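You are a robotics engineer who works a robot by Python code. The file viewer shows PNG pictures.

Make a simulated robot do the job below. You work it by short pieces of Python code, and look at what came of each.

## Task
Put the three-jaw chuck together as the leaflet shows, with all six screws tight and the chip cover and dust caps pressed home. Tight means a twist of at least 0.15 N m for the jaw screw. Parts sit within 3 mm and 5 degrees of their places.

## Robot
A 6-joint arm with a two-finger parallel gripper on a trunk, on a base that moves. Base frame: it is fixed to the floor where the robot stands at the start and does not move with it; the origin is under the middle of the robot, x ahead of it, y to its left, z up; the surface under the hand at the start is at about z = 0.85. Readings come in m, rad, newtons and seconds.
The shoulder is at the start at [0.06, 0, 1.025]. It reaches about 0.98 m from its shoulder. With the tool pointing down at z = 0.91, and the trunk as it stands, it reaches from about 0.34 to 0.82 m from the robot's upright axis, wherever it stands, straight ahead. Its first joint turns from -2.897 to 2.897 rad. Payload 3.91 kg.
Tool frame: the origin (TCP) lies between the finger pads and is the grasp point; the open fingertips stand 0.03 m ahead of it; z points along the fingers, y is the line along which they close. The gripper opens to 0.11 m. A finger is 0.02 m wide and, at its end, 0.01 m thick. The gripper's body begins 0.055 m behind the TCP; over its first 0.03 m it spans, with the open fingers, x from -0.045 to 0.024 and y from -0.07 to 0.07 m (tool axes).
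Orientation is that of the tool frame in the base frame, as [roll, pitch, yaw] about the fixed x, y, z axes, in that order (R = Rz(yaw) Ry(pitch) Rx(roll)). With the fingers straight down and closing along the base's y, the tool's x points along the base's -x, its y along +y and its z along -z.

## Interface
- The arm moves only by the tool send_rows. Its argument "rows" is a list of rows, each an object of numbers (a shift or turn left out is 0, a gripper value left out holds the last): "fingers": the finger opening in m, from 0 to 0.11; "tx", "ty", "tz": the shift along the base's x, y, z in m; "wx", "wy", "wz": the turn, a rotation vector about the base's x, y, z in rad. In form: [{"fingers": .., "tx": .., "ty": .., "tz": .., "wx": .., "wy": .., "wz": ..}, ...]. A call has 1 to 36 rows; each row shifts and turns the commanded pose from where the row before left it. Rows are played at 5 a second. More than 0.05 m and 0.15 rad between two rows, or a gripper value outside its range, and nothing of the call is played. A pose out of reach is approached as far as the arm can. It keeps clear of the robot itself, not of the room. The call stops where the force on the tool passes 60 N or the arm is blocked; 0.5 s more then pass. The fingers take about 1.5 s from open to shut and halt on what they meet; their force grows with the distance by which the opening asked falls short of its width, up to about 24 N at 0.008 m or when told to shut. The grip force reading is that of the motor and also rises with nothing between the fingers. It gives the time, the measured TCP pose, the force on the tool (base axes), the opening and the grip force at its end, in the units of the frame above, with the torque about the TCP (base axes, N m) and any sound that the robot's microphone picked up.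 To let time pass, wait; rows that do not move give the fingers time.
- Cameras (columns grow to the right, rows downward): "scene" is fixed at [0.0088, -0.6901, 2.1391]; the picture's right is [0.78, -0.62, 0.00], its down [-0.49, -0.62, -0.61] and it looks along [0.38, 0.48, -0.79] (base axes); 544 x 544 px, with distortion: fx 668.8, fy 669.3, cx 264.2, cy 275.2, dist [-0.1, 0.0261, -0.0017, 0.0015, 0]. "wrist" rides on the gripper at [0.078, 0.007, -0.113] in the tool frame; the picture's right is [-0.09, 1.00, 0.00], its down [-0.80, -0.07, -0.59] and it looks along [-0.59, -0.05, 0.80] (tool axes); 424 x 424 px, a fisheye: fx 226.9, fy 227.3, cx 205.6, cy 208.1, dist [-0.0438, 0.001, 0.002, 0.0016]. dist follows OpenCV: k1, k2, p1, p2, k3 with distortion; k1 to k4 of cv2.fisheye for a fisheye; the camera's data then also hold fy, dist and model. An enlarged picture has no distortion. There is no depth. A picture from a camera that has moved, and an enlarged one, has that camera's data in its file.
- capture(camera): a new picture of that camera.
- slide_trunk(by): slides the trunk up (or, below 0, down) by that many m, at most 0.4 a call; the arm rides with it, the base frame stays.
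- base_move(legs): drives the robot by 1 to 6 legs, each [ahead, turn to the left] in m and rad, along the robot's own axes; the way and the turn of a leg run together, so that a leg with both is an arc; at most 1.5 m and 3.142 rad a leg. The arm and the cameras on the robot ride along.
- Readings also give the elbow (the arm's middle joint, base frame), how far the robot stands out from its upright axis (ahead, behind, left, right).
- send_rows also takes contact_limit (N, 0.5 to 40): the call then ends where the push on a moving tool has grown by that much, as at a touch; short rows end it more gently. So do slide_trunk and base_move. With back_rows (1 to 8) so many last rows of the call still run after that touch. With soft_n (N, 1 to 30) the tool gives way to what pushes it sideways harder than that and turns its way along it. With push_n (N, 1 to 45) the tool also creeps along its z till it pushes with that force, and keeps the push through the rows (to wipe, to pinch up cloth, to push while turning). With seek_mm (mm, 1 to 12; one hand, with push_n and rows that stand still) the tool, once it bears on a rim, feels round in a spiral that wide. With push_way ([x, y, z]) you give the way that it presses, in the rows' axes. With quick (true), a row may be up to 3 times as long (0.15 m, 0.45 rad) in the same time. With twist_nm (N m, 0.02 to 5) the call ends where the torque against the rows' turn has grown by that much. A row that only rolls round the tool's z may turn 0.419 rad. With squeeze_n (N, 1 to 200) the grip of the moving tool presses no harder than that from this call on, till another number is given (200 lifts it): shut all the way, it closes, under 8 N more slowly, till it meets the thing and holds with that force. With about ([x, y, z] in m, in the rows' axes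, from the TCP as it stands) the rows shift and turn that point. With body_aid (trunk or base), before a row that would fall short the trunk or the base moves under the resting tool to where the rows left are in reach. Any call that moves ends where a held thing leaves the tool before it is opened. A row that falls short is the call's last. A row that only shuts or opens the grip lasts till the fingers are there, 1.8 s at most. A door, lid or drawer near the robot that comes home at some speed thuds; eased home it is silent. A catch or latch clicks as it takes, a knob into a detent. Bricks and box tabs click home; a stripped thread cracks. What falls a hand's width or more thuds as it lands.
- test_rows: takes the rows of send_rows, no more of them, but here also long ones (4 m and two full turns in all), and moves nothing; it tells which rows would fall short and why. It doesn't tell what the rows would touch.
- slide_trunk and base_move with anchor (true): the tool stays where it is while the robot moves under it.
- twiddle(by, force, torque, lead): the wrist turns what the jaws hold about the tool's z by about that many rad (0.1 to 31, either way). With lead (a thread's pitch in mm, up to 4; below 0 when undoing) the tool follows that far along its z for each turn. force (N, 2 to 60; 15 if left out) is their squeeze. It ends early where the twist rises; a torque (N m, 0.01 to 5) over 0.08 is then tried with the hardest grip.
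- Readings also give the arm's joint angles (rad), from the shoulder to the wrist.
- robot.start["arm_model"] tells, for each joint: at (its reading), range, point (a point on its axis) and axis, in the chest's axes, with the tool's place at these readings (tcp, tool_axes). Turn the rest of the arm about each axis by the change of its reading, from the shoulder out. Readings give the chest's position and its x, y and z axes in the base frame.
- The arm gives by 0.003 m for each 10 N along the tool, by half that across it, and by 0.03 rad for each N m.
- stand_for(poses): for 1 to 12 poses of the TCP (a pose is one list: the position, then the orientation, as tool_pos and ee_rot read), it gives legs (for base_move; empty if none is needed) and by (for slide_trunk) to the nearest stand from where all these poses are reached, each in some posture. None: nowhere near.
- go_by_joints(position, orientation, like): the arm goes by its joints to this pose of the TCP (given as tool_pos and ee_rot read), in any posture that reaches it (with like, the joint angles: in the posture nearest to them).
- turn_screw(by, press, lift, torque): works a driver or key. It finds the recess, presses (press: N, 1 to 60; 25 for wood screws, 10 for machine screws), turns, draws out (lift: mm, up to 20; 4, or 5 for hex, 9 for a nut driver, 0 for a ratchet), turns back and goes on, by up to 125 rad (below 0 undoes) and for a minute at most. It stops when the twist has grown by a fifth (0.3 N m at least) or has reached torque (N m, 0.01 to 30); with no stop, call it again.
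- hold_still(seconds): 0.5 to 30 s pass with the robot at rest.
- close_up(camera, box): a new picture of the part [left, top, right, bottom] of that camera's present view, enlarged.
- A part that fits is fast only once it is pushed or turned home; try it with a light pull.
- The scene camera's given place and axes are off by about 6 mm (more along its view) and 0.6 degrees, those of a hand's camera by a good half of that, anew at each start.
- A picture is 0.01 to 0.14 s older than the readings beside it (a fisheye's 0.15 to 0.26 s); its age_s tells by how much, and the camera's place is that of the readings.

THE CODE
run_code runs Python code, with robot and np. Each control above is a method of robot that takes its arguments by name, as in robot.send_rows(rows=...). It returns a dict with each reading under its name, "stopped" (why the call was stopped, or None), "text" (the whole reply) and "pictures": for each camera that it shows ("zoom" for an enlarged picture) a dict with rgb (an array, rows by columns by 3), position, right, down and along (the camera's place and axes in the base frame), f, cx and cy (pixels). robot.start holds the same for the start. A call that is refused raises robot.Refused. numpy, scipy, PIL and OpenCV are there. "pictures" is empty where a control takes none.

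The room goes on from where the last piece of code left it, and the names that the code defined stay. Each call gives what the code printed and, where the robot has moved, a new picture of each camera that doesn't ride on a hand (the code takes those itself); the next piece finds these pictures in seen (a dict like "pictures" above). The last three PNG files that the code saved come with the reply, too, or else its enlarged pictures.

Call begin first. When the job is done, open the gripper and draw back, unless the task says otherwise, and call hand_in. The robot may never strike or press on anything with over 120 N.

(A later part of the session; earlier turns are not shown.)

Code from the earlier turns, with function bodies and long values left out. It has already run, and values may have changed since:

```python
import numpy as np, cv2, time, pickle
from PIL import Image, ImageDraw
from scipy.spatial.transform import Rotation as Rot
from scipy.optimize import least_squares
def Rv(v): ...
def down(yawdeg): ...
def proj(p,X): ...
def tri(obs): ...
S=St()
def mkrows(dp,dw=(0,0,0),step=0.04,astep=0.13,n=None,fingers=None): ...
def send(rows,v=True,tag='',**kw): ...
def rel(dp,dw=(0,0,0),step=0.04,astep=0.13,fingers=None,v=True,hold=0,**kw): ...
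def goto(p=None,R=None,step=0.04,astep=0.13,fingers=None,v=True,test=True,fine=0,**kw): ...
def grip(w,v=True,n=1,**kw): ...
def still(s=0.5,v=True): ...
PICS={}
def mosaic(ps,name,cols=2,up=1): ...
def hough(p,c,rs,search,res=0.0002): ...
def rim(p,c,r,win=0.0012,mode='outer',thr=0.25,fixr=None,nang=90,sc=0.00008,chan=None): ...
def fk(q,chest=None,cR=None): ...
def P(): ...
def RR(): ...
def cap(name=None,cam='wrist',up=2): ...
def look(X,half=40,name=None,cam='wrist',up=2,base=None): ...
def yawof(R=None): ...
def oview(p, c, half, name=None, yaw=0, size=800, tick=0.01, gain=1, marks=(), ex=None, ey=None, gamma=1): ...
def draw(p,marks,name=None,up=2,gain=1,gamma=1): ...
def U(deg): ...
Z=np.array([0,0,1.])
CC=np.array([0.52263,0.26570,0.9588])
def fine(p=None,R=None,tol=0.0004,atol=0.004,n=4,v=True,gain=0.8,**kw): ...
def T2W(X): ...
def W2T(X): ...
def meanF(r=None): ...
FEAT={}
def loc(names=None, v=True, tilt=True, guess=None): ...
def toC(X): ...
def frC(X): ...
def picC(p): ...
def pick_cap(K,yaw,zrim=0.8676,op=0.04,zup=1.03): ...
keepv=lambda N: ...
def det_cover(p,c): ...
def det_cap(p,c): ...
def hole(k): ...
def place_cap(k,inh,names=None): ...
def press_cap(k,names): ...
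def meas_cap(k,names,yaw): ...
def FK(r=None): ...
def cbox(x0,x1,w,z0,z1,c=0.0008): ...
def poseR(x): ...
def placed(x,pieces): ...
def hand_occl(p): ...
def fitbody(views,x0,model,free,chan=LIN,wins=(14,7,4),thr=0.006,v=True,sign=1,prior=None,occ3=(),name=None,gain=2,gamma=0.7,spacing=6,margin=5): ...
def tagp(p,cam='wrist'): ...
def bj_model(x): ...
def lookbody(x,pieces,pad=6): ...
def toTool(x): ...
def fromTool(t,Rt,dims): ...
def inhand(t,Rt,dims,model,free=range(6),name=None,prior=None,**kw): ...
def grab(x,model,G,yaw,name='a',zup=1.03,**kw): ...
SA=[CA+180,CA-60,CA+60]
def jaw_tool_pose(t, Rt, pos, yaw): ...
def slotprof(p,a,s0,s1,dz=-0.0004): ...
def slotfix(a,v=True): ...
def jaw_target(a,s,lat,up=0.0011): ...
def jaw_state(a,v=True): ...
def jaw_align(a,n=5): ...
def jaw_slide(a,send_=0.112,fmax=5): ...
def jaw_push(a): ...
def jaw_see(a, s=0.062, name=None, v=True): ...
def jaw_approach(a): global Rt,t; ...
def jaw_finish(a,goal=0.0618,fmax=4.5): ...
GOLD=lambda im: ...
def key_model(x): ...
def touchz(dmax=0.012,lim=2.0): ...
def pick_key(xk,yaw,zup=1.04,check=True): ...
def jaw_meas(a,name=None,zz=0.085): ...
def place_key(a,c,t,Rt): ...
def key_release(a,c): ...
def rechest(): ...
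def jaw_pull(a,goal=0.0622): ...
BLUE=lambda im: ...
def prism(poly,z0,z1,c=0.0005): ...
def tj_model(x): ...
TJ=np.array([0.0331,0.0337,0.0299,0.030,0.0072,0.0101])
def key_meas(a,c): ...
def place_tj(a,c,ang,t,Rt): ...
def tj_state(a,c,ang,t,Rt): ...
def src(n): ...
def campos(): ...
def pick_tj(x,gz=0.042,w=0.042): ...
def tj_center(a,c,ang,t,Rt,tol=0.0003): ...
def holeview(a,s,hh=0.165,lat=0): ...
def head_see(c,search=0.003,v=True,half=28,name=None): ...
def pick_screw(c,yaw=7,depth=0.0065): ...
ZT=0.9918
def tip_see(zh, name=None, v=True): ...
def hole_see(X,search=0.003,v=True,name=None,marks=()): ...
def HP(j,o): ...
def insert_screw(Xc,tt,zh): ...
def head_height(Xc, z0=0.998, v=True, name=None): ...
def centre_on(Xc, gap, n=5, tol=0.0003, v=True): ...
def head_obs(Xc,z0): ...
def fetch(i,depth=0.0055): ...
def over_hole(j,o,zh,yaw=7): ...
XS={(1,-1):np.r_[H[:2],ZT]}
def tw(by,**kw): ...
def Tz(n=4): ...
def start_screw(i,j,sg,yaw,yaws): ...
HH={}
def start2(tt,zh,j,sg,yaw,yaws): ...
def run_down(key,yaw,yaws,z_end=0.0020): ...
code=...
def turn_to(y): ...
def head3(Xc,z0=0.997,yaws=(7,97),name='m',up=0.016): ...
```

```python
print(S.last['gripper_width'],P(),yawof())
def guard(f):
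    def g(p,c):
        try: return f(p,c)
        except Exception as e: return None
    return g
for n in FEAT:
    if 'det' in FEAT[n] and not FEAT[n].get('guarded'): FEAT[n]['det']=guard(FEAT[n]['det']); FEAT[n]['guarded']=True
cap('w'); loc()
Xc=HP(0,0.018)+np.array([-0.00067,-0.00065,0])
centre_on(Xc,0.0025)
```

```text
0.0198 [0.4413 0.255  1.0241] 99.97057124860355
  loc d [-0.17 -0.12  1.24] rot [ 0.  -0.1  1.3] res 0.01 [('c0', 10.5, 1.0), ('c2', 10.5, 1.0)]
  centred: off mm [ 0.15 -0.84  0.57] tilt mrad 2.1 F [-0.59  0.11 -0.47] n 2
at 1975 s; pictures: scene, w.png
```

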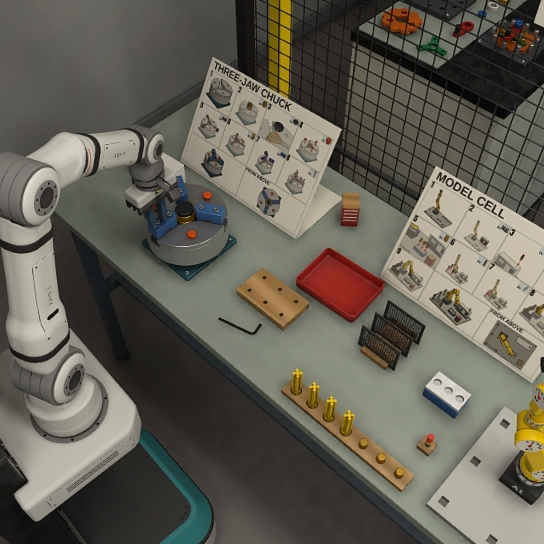

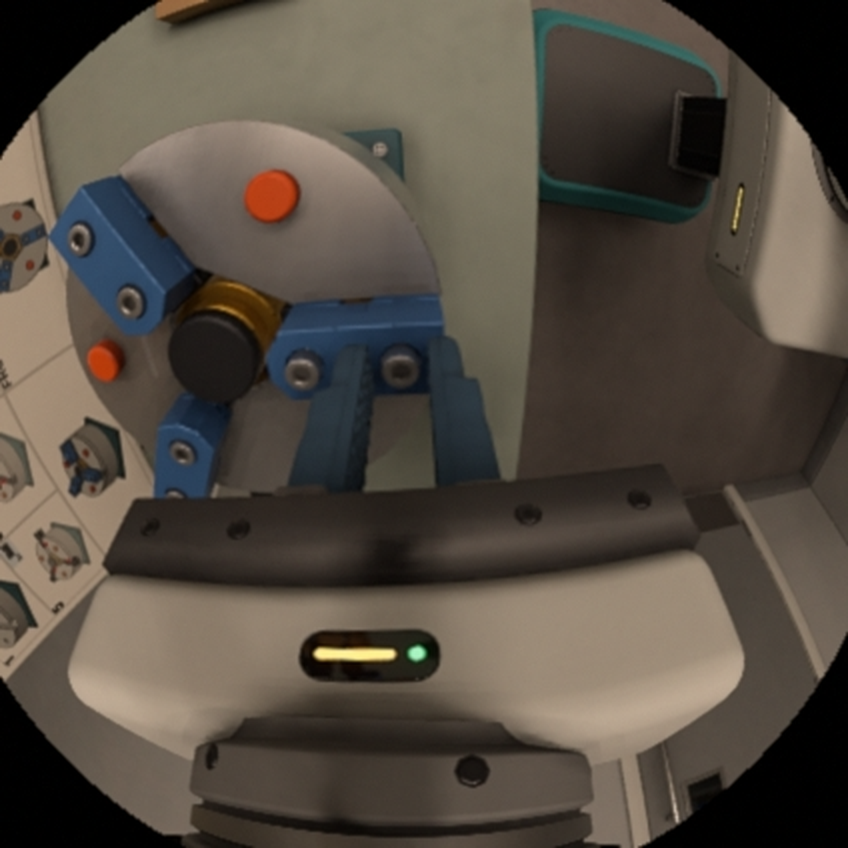

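```python
centre_on(Xc,0.0025,n=4)
r=tw(6.28,force=15,torque=0.2,lead=1.25)
XS[(0,1)]=Xc
run_down((0,1),130,(130,187))
run_down((0,-1),100,(100,160))
print(HH)
```

```text
centred: off mm [-0.1  -0.22 -0.53] tilt mrad 4.2 F [ 0.52  0.37 -0.13] n 2
  twiddle {'stopped': None, 't': 1995.0, 'mean force': [-0.13, 0.0, 0.04], 'wrist_torque': [0.02, -0.03, 0.01], 'gripper_width': 0.0191, 'fingers rolled': 6.283, 'strokes': 3} [0.4418 0.2544 1.0237] yaw -79.6
   q 0.68 n 2   q 0.77 n 3  head top above jaw 5.35 off [-0.33  0.38] err [0.03 0.03]
  centred: off mm [0.17 0.3  0.39] tilt mrad 7.3 F [0.5  0.35 0.18] n 3
  twiddle {'stopped': None, 't': 2062.6, 'mean force': [-0.43, 0.08, 0.54], 'wrist_torque': [-0.03, 0.01, -0.01], 'gripper_width': 0.0209, 'fingers rolled': 16.842, 'strokes': 6} [0.4404 0.2551 1.0218] yaw -115.6
   q 0.74 n 3   q 0.78 n 2  head top above jaw 2.71 off [-0.87  0.26] err [0.03 0.03]
   q 0.73 n 3   q 0.67 n 3  head top above jaw 5.61 off [-1.27 -0.13] err [0. 0.]
  centred: off mm [-0.02  0.36  0.29] tilt mrad 2.6 F [ 0.33  0.37 -0.44] n 3
  twiddle {'stopped': 'it turns too hard, or the strokes slip, at about 0.12 N m', 't': 2144.1, 'mean force': [-0.57, -0.14, 0.45], 'wrist_torque': [0.0, 0.0, -0.03], 'gripper_width': 0.0186, 'fingers rolled': 14.835, 'strokes': 7} [0.4766 0.2602 1.0224] yaw -58.2
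    ['stopped: it turns too hard, or the strokes slip, at about 0.12 N m']
   q 0.74 n 3   q 0.72 n 3  head top above jaw 2.41 off [0.09 0.03] err [0.02 0.02]
{(2, -1): np.float64(0.0021878588061491344), (2, 1): np.float64(0.0021280207803273665), (0, -1): np.float64(0.0024125960270687807), (0, 1): np.float64(0.0027058412579241686)}
at 2156 s; pictures: scene, m.png
```

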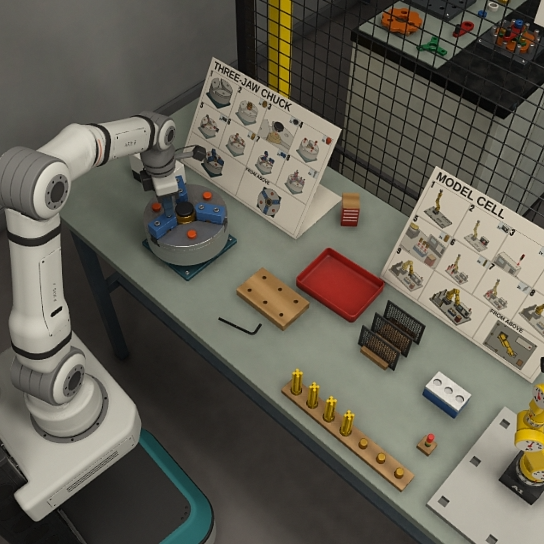

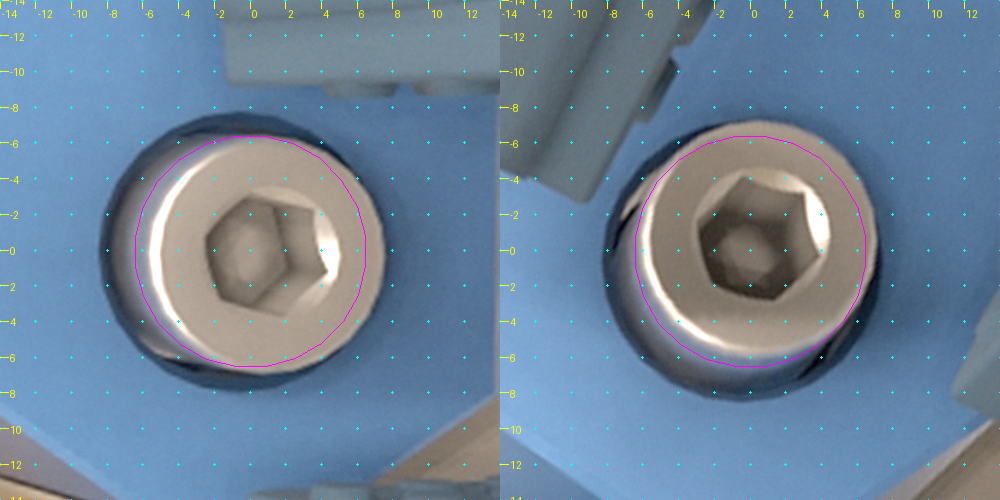

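```python
pb=PICS['b']; print(pb['tp'],pb['position'])
c0=np.array([0.441,0.2544,0.9917])
cc,r,q=rim(pb,c0,0.0078,win=0.0004,mode='outer',thr=0.4); print(cc,r,q)
def ring(r,dz): return cc+Z*dz+r*np.array([U(k) for k in range(0,361,6)])
draw(pb,[],'a',up=4,gain=2.2,gamma=0.8)
im=Image.open('a.png').crop((560,560,1200,1200)).resize((960,960),Image.LANCZOS); im.save('a.png')
ims=[]
for d in (0.005,0.006,0.0065):
    o=draw(pb,[ring(0.007,-0.0008),ring(0.007,-d),ring(0.0053,-d),ring(0.0045,-d-0.0008)],None,up=4,gain=2.2,gamma=0.8); ims.append(o[600:1140,610:1150])
mosaic(ims,'m',cols=3)
```

```text
[0.4426 0.2555 1.0757] [0.4451 0.1734 1.1882]
[0.441  0.2544 0.9917] 0.00783485891443191 0.9444444444444444
at 2156 s; pictures: a.png, m.png
```

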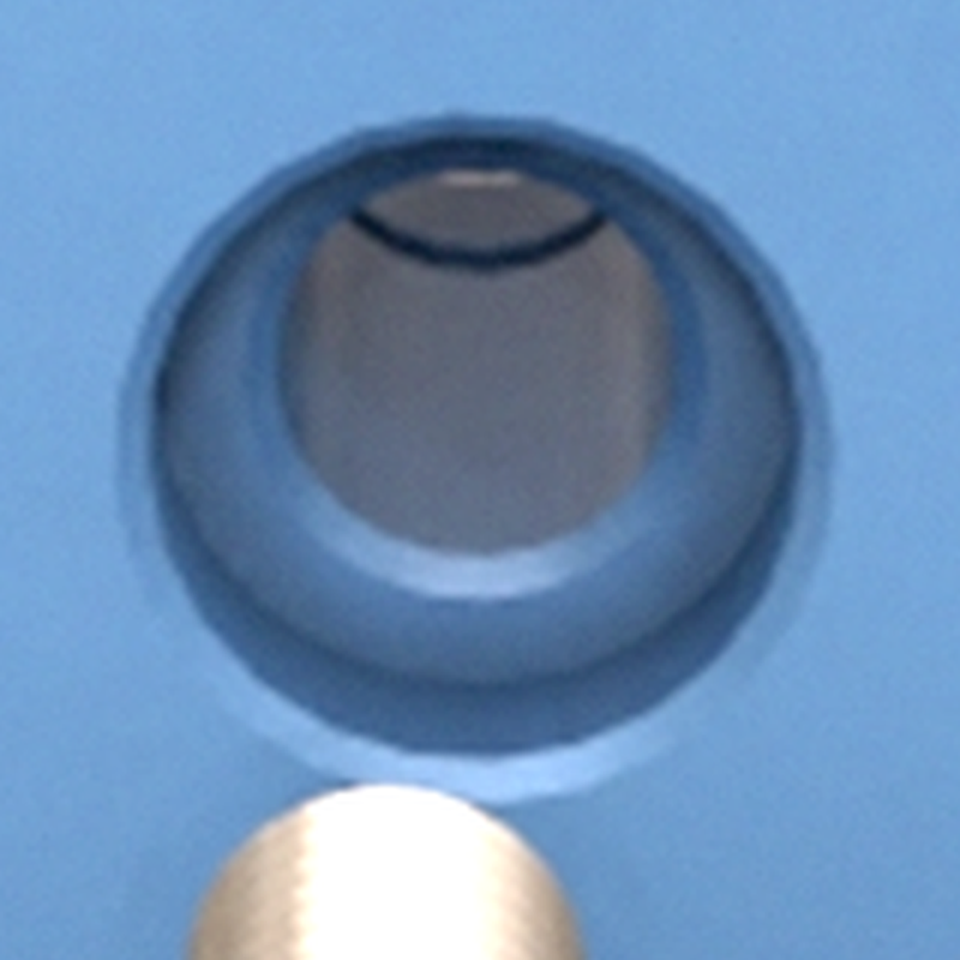

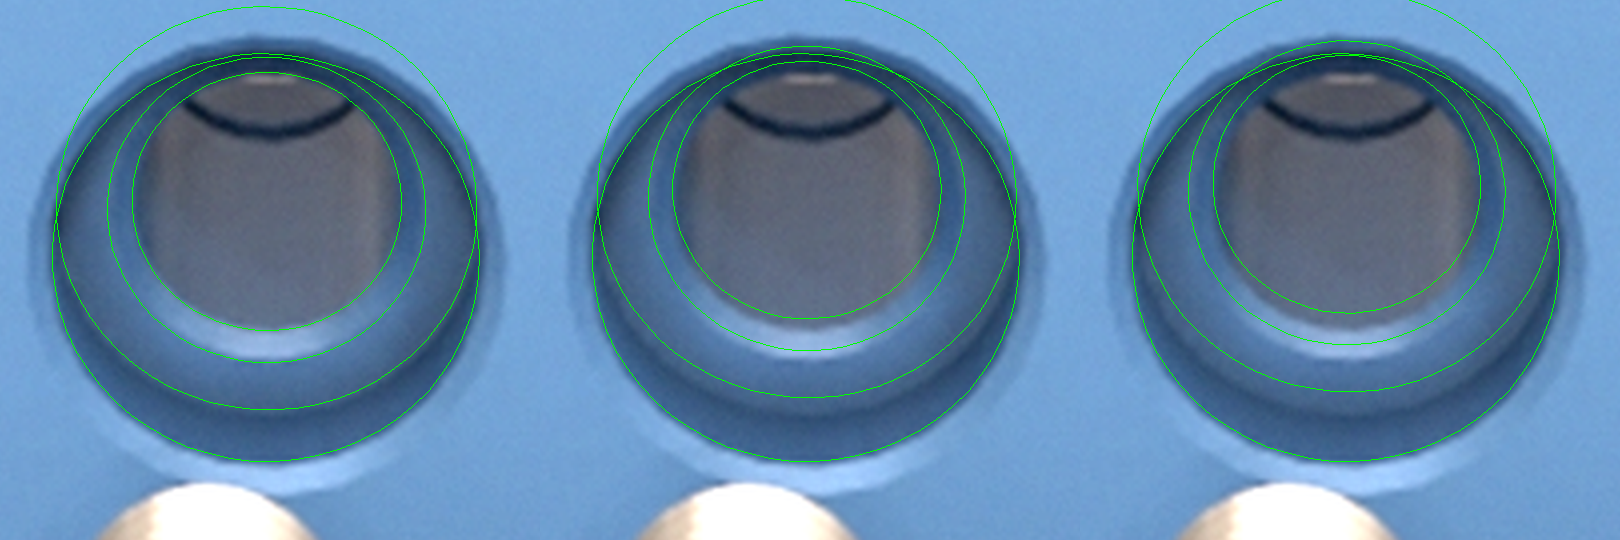

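```python
code='''
def survey(j,name='m',dys=(-60,0,60),up=0.022):
    a=SA[j]; c=(XS[(j,-1)]+XS[(j,1)])/2; views=[]; ho={-1:[],1:[]}
    for dy in dys:
        y=a+dy
        goto(np.r_[P()[:2],ZT+0.03+up],None,v=False); turn_to(y)
        goto(np.r_[(c+U(y)*0.01)[:2],ZT+0.03+up],down(y),v=False); still(1.0,v=False); loc(v=False)
        x=np.r_[frC(c-Z*0.03),np.radians(a),0,0,TJ]
        views.append(picC(lookbody(x,tj_model(x)))); print(' n',S.nobs,end='')
        for sg in(-1,1):
            X=frC(np.r_[XS[(j,sg)][:2],0.9942]); p=look(X,28)
            try:
                b=hough(p,X,[0.0037],0.003,res=0.0001); cc,r,q=rim(p,b[1],0.0037,win=0.0004,mode='max')
                if q>0.5 and abs(r-0.0037)<0.0002: pc=picC(p); ho[sg].append((pc,proj(pc,toC(cc))))
            except Exception: pass
    print()
    x=np.r_[c-Z*0.03,np.radians(a),0,0,TJ]
    x=fitbody(views,x,tj_model,[0,1,2,3,4,5],chan=BLUE,gain=1.6,name=name,wins=(16,8,5,4))
    print('jaw %d: s %.2f lat %.2f z %.2f yaw %.2f'%(j,(x[:3]-CC)@U(a)*1000,(x[:3]-CC)@U(a+90)*1000,(x[2]-CC[2])*1000,np.degrees(x[3])-a))
    for sg in(-1,1):
        H,e=tri(ho[sg]); L=(H-x[:3])@poseR(x); XS[(j,sg)]=np.r_[H[:2],ZT]; HH[(j,sg)]=H[2]-ZT
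        print('   screw',sg,'in jaw frame',(L*1000).round(2),'above face %.2f'%((H[2]-CC[2])*1000),'err',np.round(np.array(e)*1000,2))
    return x,views
'''
exec(code); open('lib10.py','a').write(code)
x0_,vv=survey(0,dys=(-120,-60,0))
```

```text
n 3 n 3 n 2
fit [0.4578 0.2573 0.9612] ypr [186.86  -1.17   0.07] [33.1 33.7 29.9 30.   7.2 10.1] med res mm 0.104 n 387
jaw 0: s 65.39 lat 0.00 z 2.35 yaw -0.54
   screw -1 in jaw frame [-17.93  -0.08  33.24] above face 35.22 err [0.13 0.13]
   screw 1 in jaw frame [18.18 -0.28 32.4 ] above face 35.12 err [0.15 0.17 0.1 ]
at 2169 s; pictures: scene, m.png
```

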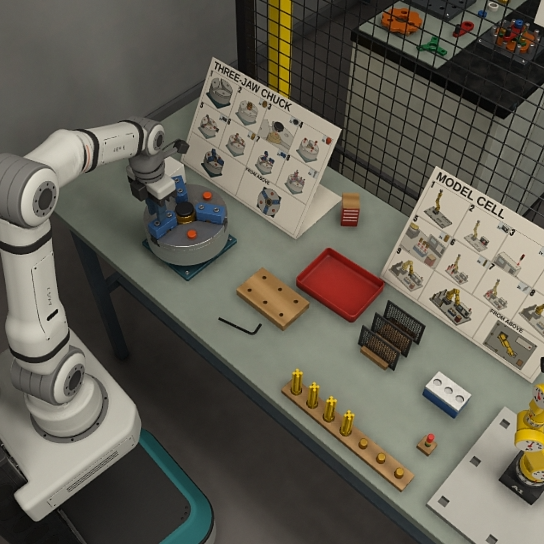

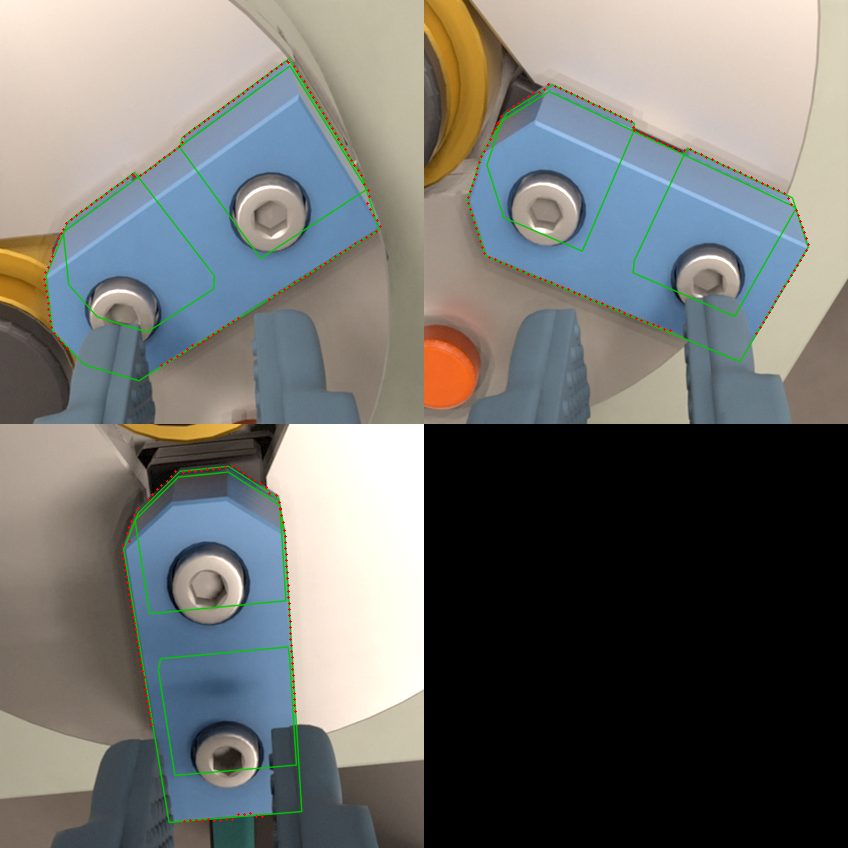

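```python
goto(np.r_[P()[:2],1.08],None,v=False); turn_to(100)
goto([0.47,0.06,1.06],down(100),v=False)
goto([0.465,0.07,0.93],down(110),v=False); still(1.0,v=False)
k1=look([0.47,0.0,0.852],80); oview(k1,[0.475,-0.002,0.852],0.055,'a',yaw=0,gain=2,gamma=0.7,size=1000,tick=0.005)
k1b=look([0.449,0.037,0.852],28,'b')
goto([0.47,0.0,0.94],down(20),v=False); still(1.0,v=False)
k2=look([0.47,0.0,0.852],75); oview(k2,[0.475,-0.002,0.852],0.055,'c',yaw=0,gain=2,gamma=0.7,size=1000,tick=0.005)
```

```text
at 2181 s; pictures: scene, a.png, b.png, c.png
```

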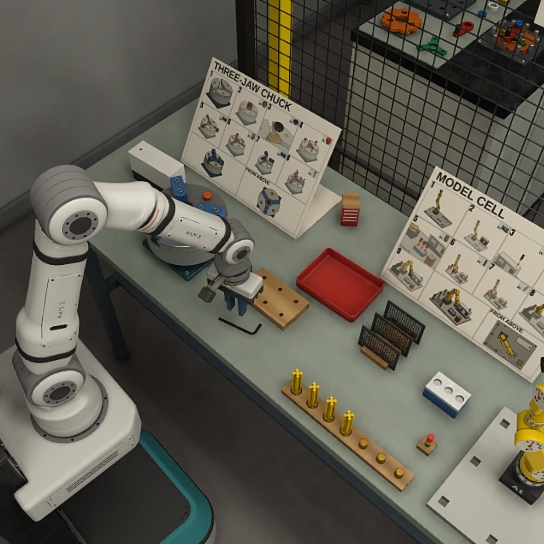

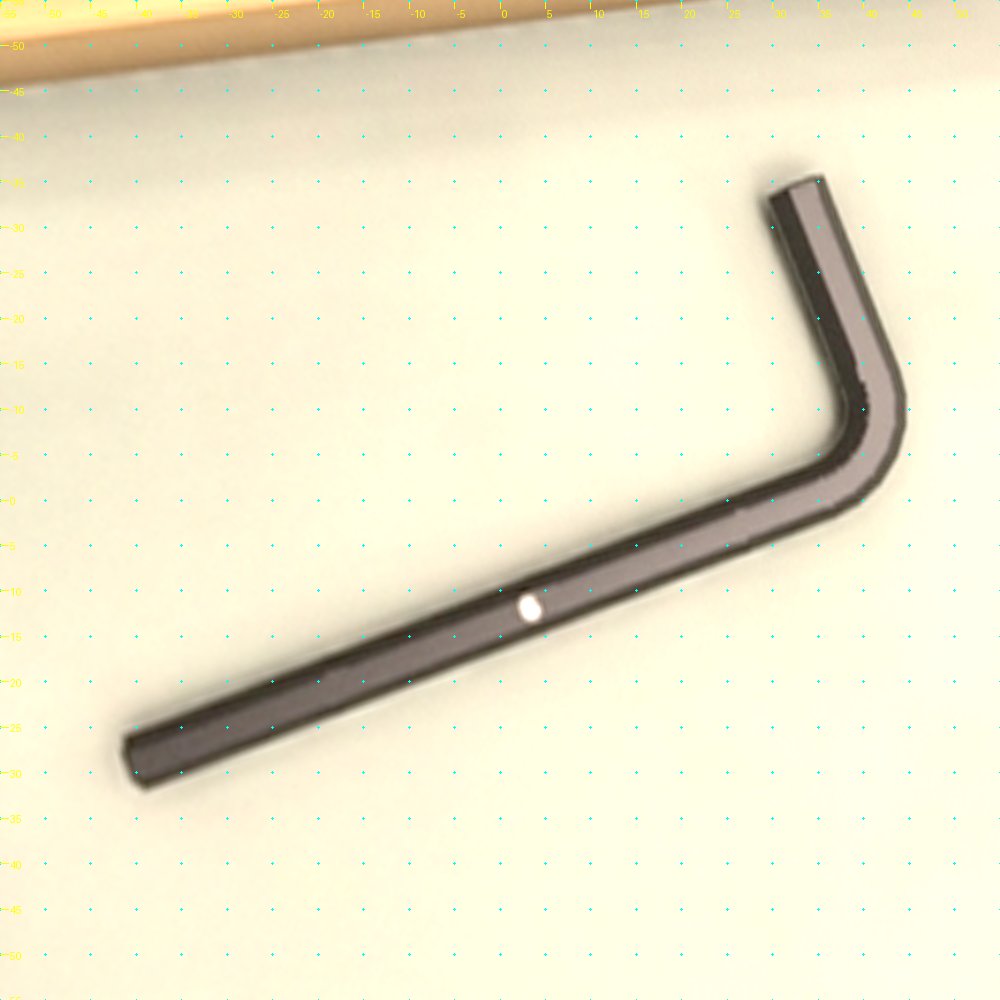

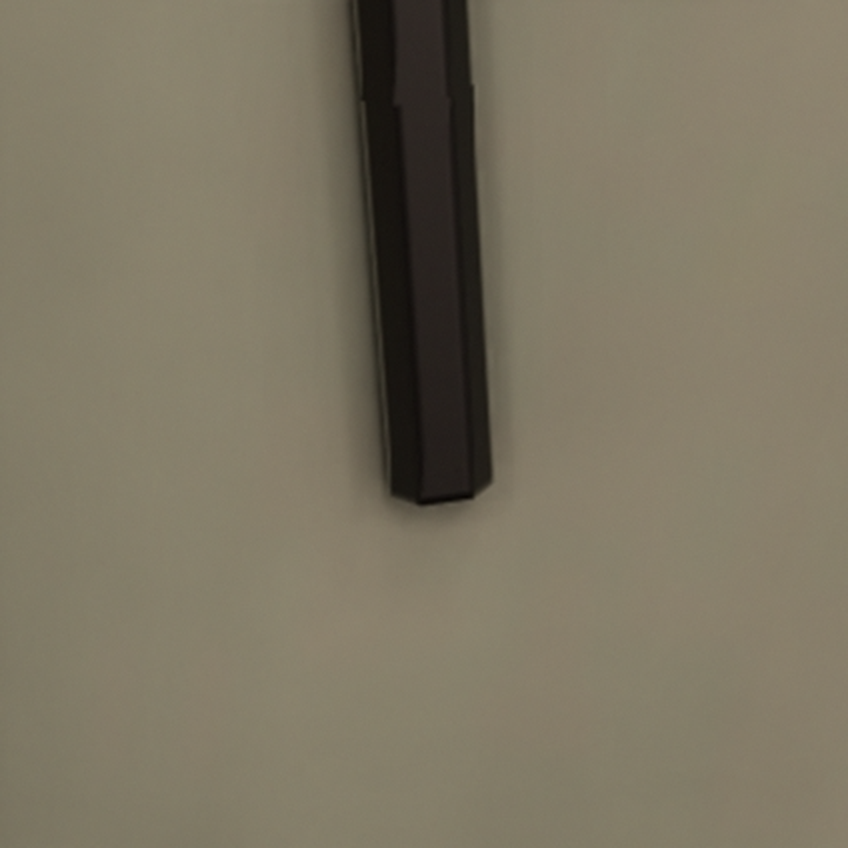

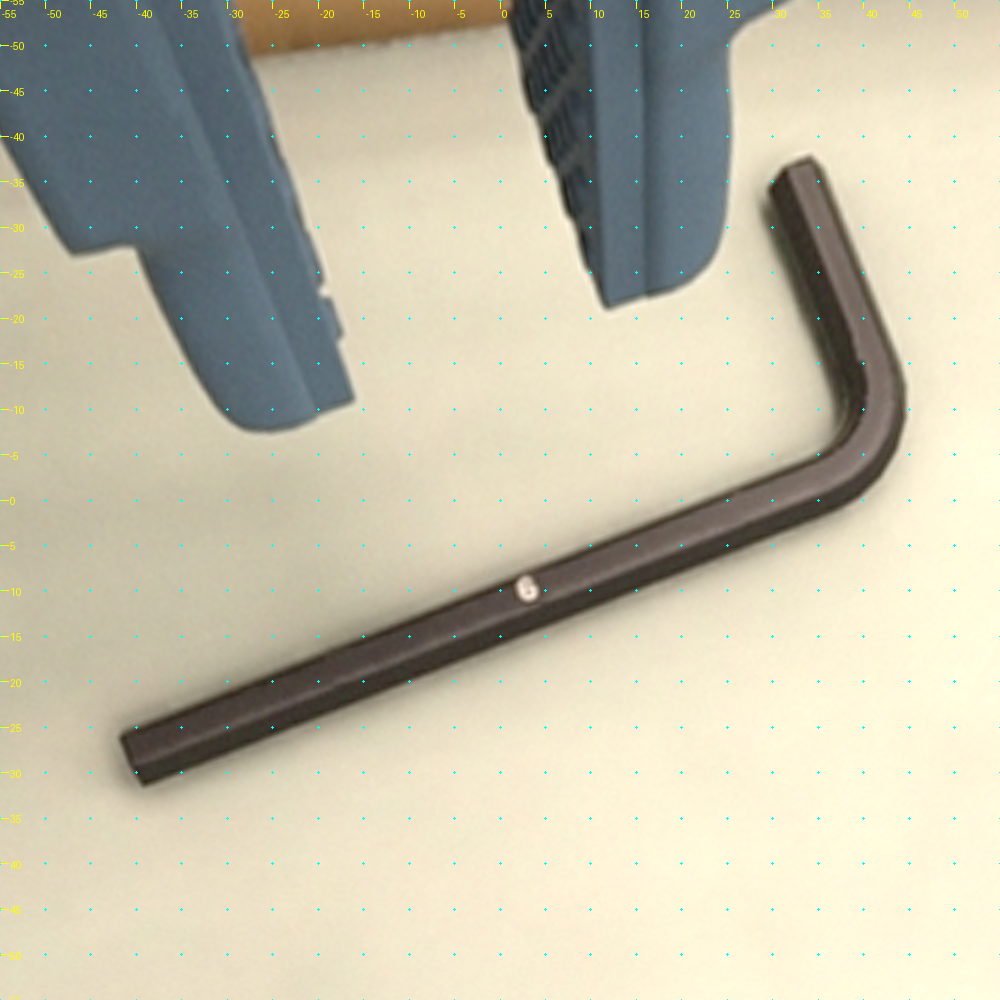

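```python
code='''
def hexring(c,t,af):
    n=np.array([-t[1],t[0],0]); R_=af/np.sqrt(3)
    return [c+R_*(np.cos(k)*n+np.sin(k)*Z) for k in np.radians(np.arange(0,360,60))]
def hk_model(x):
    L,Ls,rb,af,aft=x[6:11]; ex=np.array([1.,0,0]); ey=np.array([0,1.,0])
    out=[np.array(hexring(0*ex,ex,aft)+hexring(0.023*ex,ex,aft)),np.array(hexring(0.022*ex,ex,af)+hexring((L-rb)*ex,ex,af))]
    an=np.radians(np.linspace(0,90,4)); C=[np.array([L-rb+rb*np.sin(k),rb-rb*np.cos(k),0]) for k in an]; T=[np.array([np.cos(k),np.sin(k),0]) for k in an]
    for i in range(3): out.append(np.array(hexring(C[i],T[i],af)+hexring(C[i+1],T[i+1],af)))
    out.append(np.array(hexring(C[-1],ey,af)+hexring(np.array([L,Ls,0]),ey,af)))
    return out
'''
exec(code); open('lib10.py','a').write(code)
xk=np.r_[0.4462,0.0384,0.852,np.radians(-69.5),0,0,0.0893,0.034,0.0095,0.006,0.0055]
xk=fitbody([k1,k2],xk,hk_model,[0,1,2,3,6,7,8,9,10],name='m',gain=1.8,wins=(8,5,3),spacing=4)
HK=xk[6:].copy(); XK0=xk.copy()
src('fk')
am=robot.start['arm_model']; RNG=np.array(am['range'])
def ik(p,R,q0=None):
    cR=np.array(S.last['chest axes'],float); idx=[0,1,3,4,5,6]
    def full(y): q=np.zeros(7); q[idx]=y; return q
    def f(y):
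        pp,RR_=fk(full(y),S.chest,cR); return np.r_[(pp-p)*10,Rot.from_matrix(RR_@R.T).as_rotvec()]
    q0=np.array(q0 if q0 is not None else S.last['joint angles'])[idx]
    s=least_squares(f,np.clip(q0,RNG[idx,0]+1e-3,RNG[idx,1]-1e-3),bounds=(RNG[idx,0],RNG[idx,1]))
    return full(s.x),np.linalg.norm(s.fun)
def Rtilt(az,tilt):
    # tool z leans from straight down toward azimuth az by tilt; camera on the side that comes up
    return Rv(np.radians(-tilt)*U(az+90))@down(az+180)
print(Rtilt(0,80).round(2))
for az in range(-150,181,30):
    R=Rtilt(az,78); p=np.array([0.549,-0.0025,0.921])-R[:,2]*0.027
    best=[]
    for q5 in(-1.5,0,1.5):
        for q7 in(-2,0,2):
            q,e=ik(p,R,[0,0.4,0,1.9,q5,0.8,q7])
            if e<1e-3 and not any(np.allclose(q,b,atol=0.02) for b in best): best.append(q)
    print(az,[b.round(2).tolist() for b in best])
```

```text
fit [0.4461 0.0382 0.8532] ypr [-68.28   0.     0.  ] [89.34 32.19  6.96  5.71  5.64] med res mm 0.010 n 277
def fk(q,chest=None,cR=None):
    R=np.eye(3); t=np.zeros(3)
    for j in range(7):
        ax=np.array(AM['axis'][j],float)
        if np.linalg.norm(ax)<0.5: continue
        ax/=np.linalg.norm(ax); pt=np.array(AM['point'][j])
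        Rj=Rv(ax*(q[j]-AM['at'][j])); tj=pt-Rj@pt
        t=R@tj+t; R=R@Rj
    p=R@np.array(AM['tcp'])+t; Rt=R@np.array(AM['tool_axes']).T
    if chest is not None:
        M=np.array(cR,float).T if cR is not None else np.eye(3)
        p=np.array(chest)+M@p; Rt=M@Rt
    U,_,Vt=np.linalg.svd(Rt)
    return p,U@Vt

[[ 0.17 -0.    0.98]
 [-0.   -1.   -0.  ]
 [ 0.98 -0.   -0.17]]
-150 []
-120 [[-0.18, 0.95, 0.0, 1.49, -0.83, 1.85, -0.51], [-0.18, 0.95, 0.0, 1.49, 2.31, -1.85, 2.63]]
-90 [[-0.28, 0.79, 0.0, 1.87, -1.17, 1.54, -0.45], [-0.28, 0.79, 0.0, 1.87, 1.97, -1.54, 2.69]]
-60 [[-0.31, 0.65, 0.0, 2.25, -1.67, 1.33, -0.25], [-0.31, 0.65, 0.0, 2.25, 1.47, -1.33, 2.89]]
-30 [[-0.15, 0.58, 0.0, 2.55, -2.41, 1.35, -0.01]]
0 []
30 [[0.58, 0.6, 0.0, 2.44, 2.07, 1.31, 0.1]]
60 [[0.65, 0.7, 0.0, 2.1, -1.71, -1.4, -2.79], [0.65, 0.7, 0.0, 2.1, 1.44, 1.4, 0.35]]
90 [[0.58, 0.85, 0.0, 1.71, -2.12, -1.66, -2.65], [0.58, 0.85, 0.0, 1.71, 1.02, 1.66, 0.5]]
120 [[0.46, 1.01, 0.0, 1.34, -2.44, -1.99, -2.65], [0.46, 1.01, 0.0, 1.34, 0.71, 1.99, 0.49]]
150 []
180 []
at 2181 s; pictures: m.png
```

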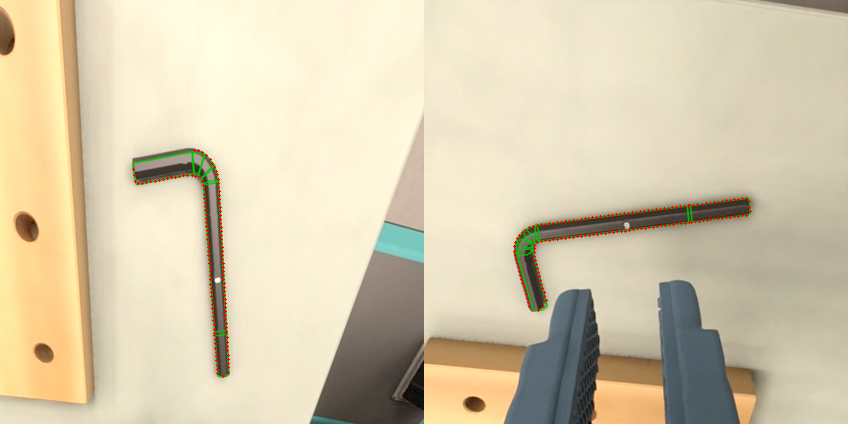

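```python
AZ=np.degrees(xk[3]); Rp=Rtilt(AZ,-15); cor=np.array([0.01,0,0.03])
Kc=xk[:3]+U(AZ)*0.066; Kc[2]=0.850
grip(0.018,v=False)
goto(np.r_[P()[:2],0.96],None,v=False); turn_to(111)
goto(Kc+Z*0.03-Rp@cor,Rp,v=False); still(v=False)
fine(Kc+Z*0.015-Rp@cor,Rp,n=3)
p=lookbody(xk,hk_model(xk)); x1=fitbody([p],xk,hk_model,[0,1,2,3],prior={2:0.0007},name='a',gain=1.8,wins=(14,7,4),spacing=4)
print('key axis rel tool',(W2T(x1[:3]+U(np.degrees(x1[3]))*0.066)*1000).round(2))
```

```text
fine 2 p [ 0.4695 -0.0216  0.8964] err mm [-0.29 -0.27 -0.12] mrad [-2.3  0.1  8.4]
fit [0.4469 0.0361 0.8525] ypr [-68.35   0.     0.  ] [89.34 32.19  6.96  5.71  5.64] med res mm 0.106 n 267
key axis rel tool [15.13 -0.24 41.41]
at 2188 s; pictures: scene, a.png
```

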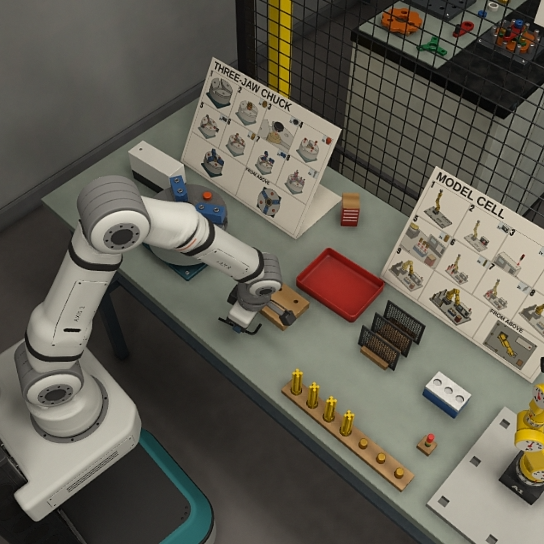

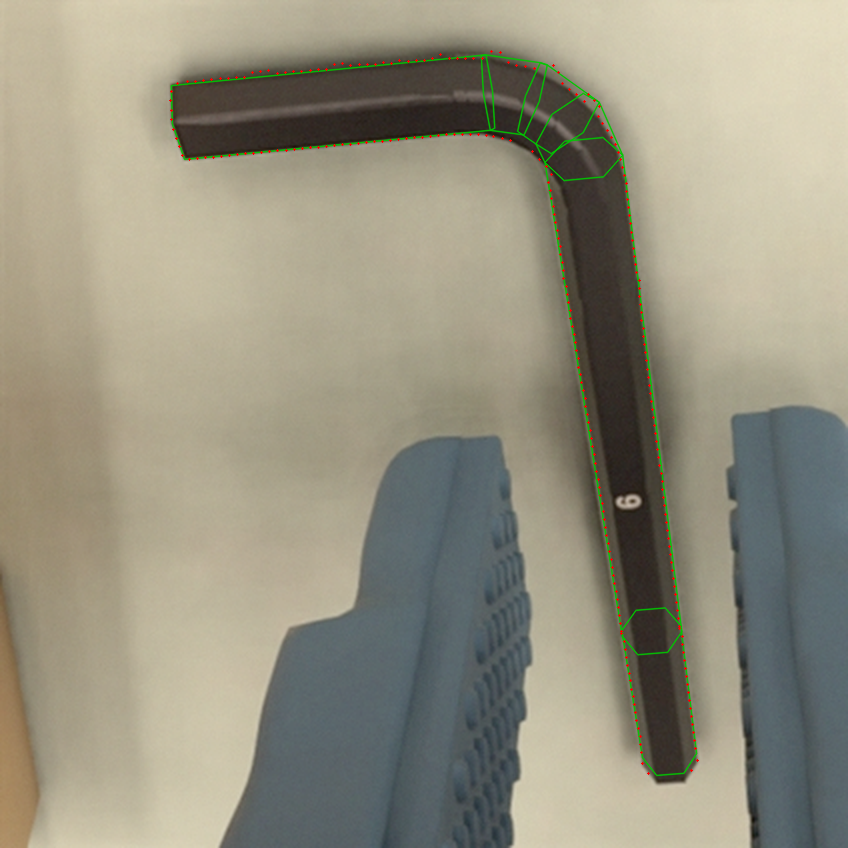

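```python
Kc=x1[:3]+U(AZ)*0.066; Kc[2]=0.850
r=goto(Kc+Z*0.004-Rp@cor,Rp,step=0.003,contact_limit=3,v=False); assert not r['stopped']
fine(Kc+Z*0.004-Rp@cor,Rp,n=2)
zt,F,st=touchz(0.009,1.5); print('corner at',T2W(cor),F,st); assert st
ZTAB=T2W(cor)[2]
rel([0,0,0.0009],v=False,hold=2); print(T2W(cor),meanF())
p=lookbody(x1,hk_model(x1)); x1=fitbody([p],x1,hk_model,[0,1,2,3],prior={2:0.0007},gain=1.8,wins=(14,7,4),spacing=4)
print('key axis rel tool',(W2T(x1[:3]+U(np.degrees(x1[3]))*0.066)*1000).round(2))
grip(0.0,n=2,squeeze_n=12)
p=lookbody(x1,hk_model(x1)); x2=fitbody([p],x1,hk_model,[0,1,2,3,5],prior={2:0.0007},name='a',gain=1.8,wins=(14,7,4),spacing=4)
tk,Rk=toTool(x2); PICKPOSE=(P().copy(),RR().copy())
rel([0,0,0.012],step=0.002); still(v=False)
x=fromTool(tk,Rk,HK); p=lookbody(x,hk_model(x)); x3=fitbody([p],x,hk_model,range(6),prior={2:0.001},name='b',gain=1.8,wins=(14,7,4),spacing=4)
```

```text
fine 1 p [ 0.4704 -0.0239  0.8855] err mm [-0.14 -0.47 -0.11] mrad [-3.  -2.4  0.2]
 t 2193.0 p [ 0.4711 -0.0232  0.8802] yaw 111.67 z [-0.094  0.238 -0.967] F [-0.3, 0.1, 1.5] T [-0.04, 0.01, 0.01] w 0.019 g 0.2 stop: stopped in row 7: the force on the tool changed by as much as was asked; the commanded pose now lies on the row's line, as far along as the tool got
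    stopped in row 7: the force on the tool changed by as much as was asked; the commanded pose now lies on the row's line, as far along as the tool got
corner at [ 0.4719 -0.0251  0.8487] 0.8699999999999999 True
[ 0.4718 -0.0249  0.8496] [-0.12 -0.2   0.05]
fit [0.4474 0.036  0.8526] ypr [-68.32   0.     0.  ] [89.34 32.19  6.96  5.71  5.64] med res mm 0.101 n 276
key axis rel tool [ 9.56  0.19 27.01]
 t 2195.3 p [ 0.471  -0.0239  0.8815] yaw 111.60 z [-0.093  0.238 -0.967] F [0.5, -1.5, 0.8] T [-0.02, 0.05, 0.0] w 0.0065 g 21.7 stop: None
    mean force: [-0.06, -0.01, 0.55]
fit [0.4454 0.0347 0.8531] ypr [-67.23   0.    -3.18] [89.34 32.19  6.96  5.71  5.64] med res mm 0.048 n 162
 t 2197.0 p [ 0.471  -0.024   0.8938] yaw 111.56 z [-0.092  0.238 -0.967] F [-0.4, 0.2, 0.3] T [-0.06, 0.03, -0.02] w 0.0064 g 21.3 stop: None
fit [0.4474 0.0361 0.8672] ypr [-68.74   1.05  -1.17] [89.34 32.19  6.96  5.71  5.64] med res mm 0.046 n 161
at 2197 s; pictures: scene, a.png, b.png
```

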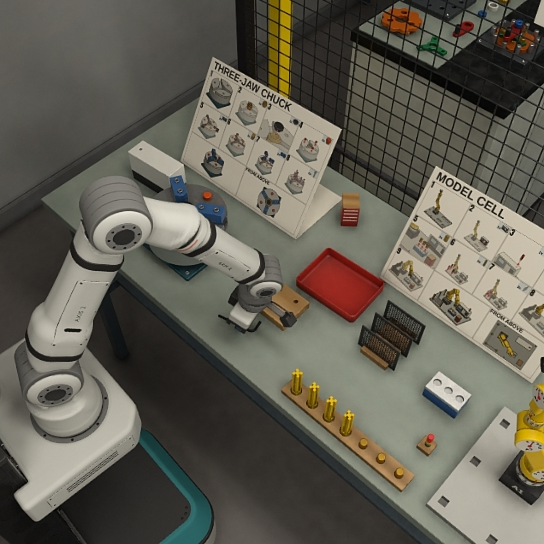

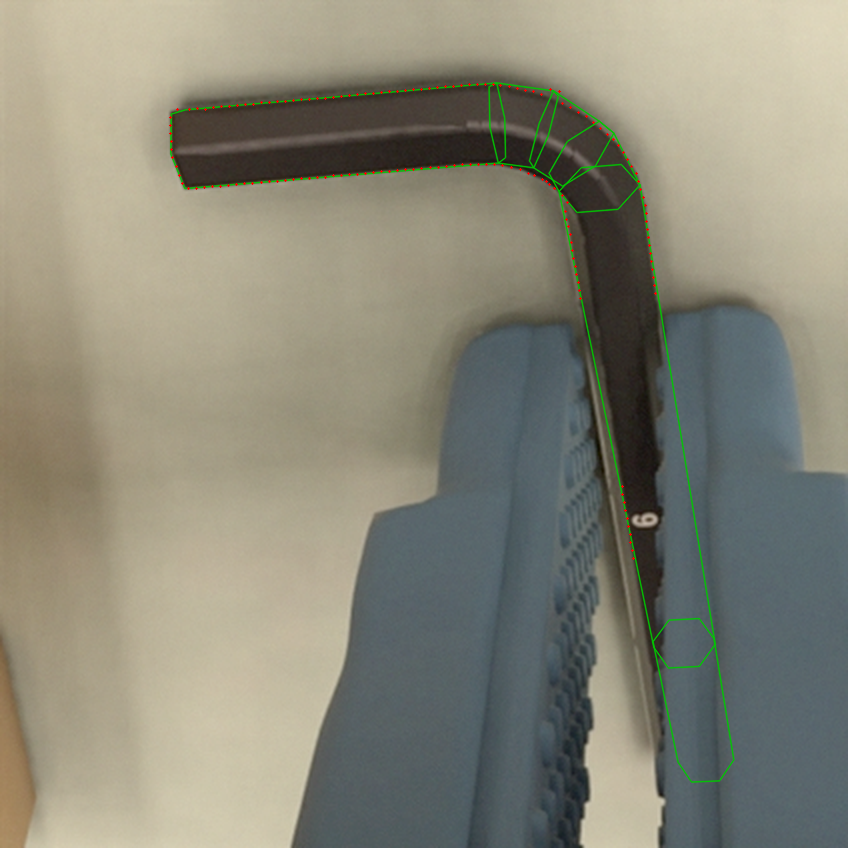

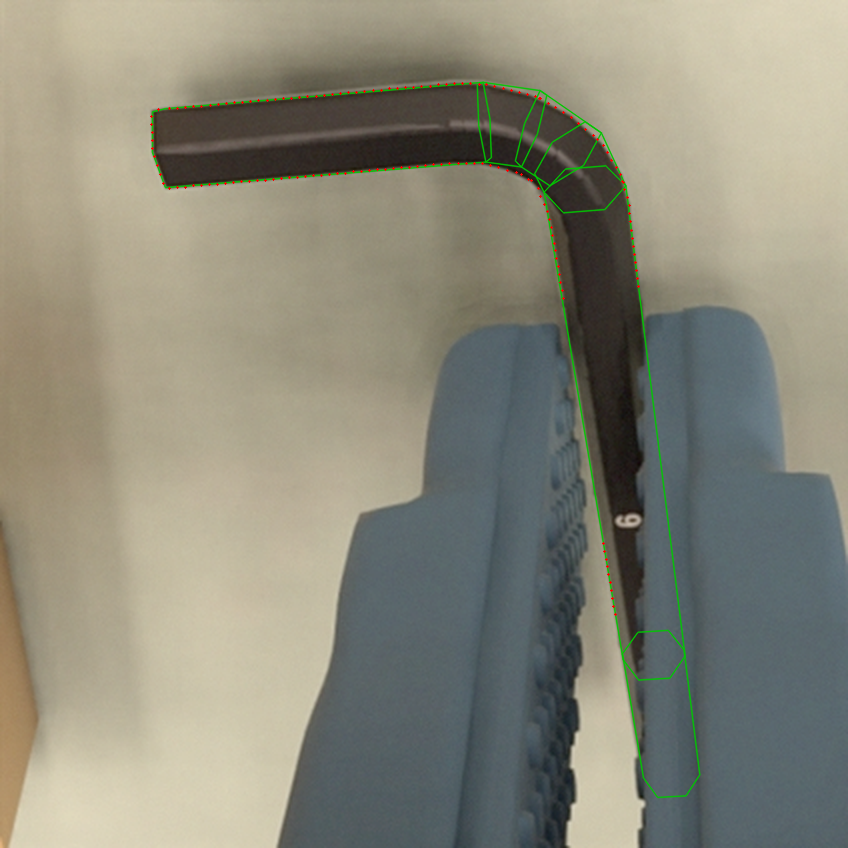

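```python
code='''
def jpath(q1,n=24):
    q0=np.array(S.last['joint angles']); cR=np.array(S.last['chest axes'],float)
    return [fk(q0+(q1-q0)*s,S.chest,cR) for s in np.linspace(0,1,n+1)]
def jrows(path):
    rows=[]
    for (p0,R0_),(p1,R1_) in zip(path[:-1],path[1:]):
        rows+=mkrows(p1-p0,Rot.from_matrix(R1_@R0_.T).as_rotvec())
    return rows
'''
exec(code); open('lib10.py','a').write(code)
TIPK=np.array([0.00956,0.0002,0.027])+0.066*np.array([-np.cos(np.radians(15)),0,np.sin(np.radians(15))]); print(TIPK, W2T(x3[:3]))
goto(np.r_[P()[:2],1.02],None,step=0.02,v=False); still(v=False)
QUP=np.array(S.last['joint angles'])
HOLE=np.array([0.549,-0.0025,0.869])
AZP=40; Rq=Rtilt(AZP,75); pq=HOLE+Z*0.08-Rq@TIPK
q1,e=ik(pq,Rq,[0.58,0.6,0,2.3,1.9,1.3,0.2]); print(pq,q1,e,QUP)
q2,e=ik(HOLE-Z*0.016-Rq@TIPK,Rq,q1); print(q2,e)
path=jpath(q1,24)
for p_,R_ in path[::3]: print(p_,'tip',p_+R_@TIPK,'cam',p_+R_@np.array([0.1,0,-0.113]),'wrist',p_-R_[:,2]*0.205)
rows=jrows(path); print(len(rows)); print(robot.test_rows(rows=rows)['text'])
```

```text
[-0.0542  0.0002  0.0441] [-0.055   0.0003  0.042 ]
[ 0.527  -0.0207  1.0128] [0.6283 0.3619 0.     2.3382 1.7334 1.205  0.4516] 1.3937147539931098e-12 [ 0.342  0.216  0.     1.991  0.229  1.105 -2.351]
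[0.6283 0.6223 0.     2.3338 1.8223 1.258  0.1859] 4.235615962223891e-12
[ 0.4702 -0.0237  1.0185] tip [0.4466 0.0354 0.9897] cam [ 0.5164 -0.1405  1.1021] wrist [ 0.4893 -0.0726  1.2166]
[ 0.4654 -0.0028  1.0082] tip [0.4693 0.0644 0.9895] cam [ 0.4599 -0.1396  1.0716] wrist [ 0.4796 -0.086   1.195 ]
[0.4658 0.0148 1.0032] tip [0.4971 0.076  0.9904] cam [ 0.4082 -0.1153  1.0533] wrist [ 0.4683 -0.0985  1.174 ]
[0.4711 0.0273 1.0023] tip [0.523  0.072  0.9884] cam [ 0.3727 -0.076   1.0515] wrist [ 0.4556 -0.1099  1.1537]
[0.4803 0.0333 1.0041] tip [0.5419 0.0577 0.9817] cam [ 0.3608 -0.035   1.0658] wrist [ 0.4415 -0.1202  1.1343]
[0.4923 0.0318 1.0073] tip [0.5517 0.0394 0.9714] cam [ 0.3727 -0.0069  1.0908] wrist [ 0.4264 -0.1292  1.1157]
[0.5054 0.0222 1.0106] tip [0.5537 0.0224 0.9602] cam [ 0.4017 -0.0026  1.1175] wrist [ 0.4102 -0.1369  1.0981]
[0.5176 0.0046 1.0128] tip [0.5514 0.0089 0.9518] cam [ 0.4363 -0.0264  1.136 ] wrist [ 0.3931 -0.1431  1.0814]
[ 0.527  -0.0207  1.0128] tip [ 0.549  -0.0025  0.949 ] cam [ 0.4632 -0.0742  1.1386] wrist [ 0.3753 -0.148   1.0658]
48
Traceback (most recent call last):
  File "code161", line 21, in <module>
    rows=jrows(path); print(len(rows)); print(robot.test_rows(rows=rows)['text'])
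                                              ~~~~~~~~~~~~~~~^^^^^^^^^^^
Refused: the rows must be a list of 1 to 36 entries
at 2200 s; pictures: scene
```

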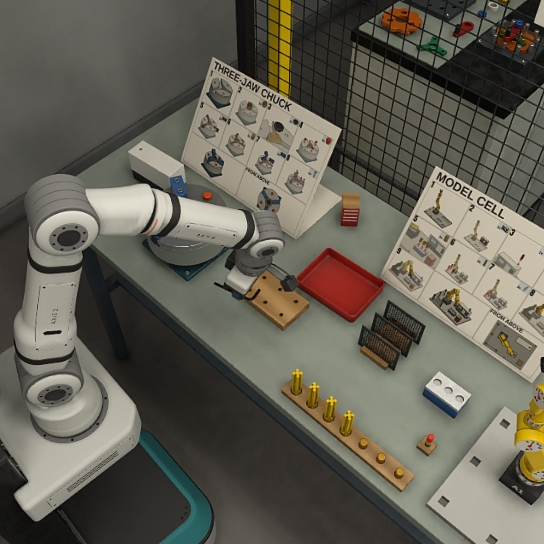

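```python
path=jpath(q1,34); rows=jrows(path); print(len(rows)); tr=robot.test_rows(rows=rows)['text']; print(tr)
assert 'every row is in reach' in tr
r=send(rows); still(1.0)
print(S.last['joint angles'],q1.round(3))
cap('w')
```

```text
34
every row is in reach
 t 2207.0 p [ 0.529  -0.0207  1.0132] yaw -140.21 z [ 0.742  0.618 -0.262] F [0.1, -0.3, 0.0] T [-0.02, 0.0, -0.02] w 0.0064 g 21.4 stop: None
 t 2208.0 p [ 0.5283 -0.0205  1.0131] yaw -139.56 z [ 0.741  0.618 -0.262] F [0.4, 0.4, 0.3] T [0.03, 0.01, -0.01] w 0.0064 g 21.3 stop: None
    mean force: [-0.12, -0.17, -0.38]
[0.625, 0.36, 0.0, 2.337, 1.737, 1.199, 0.452] [0.628 0.362 0.    2.338 1.733 1.205 0.452]
at 2208 s; pictures: scene, w.png
```

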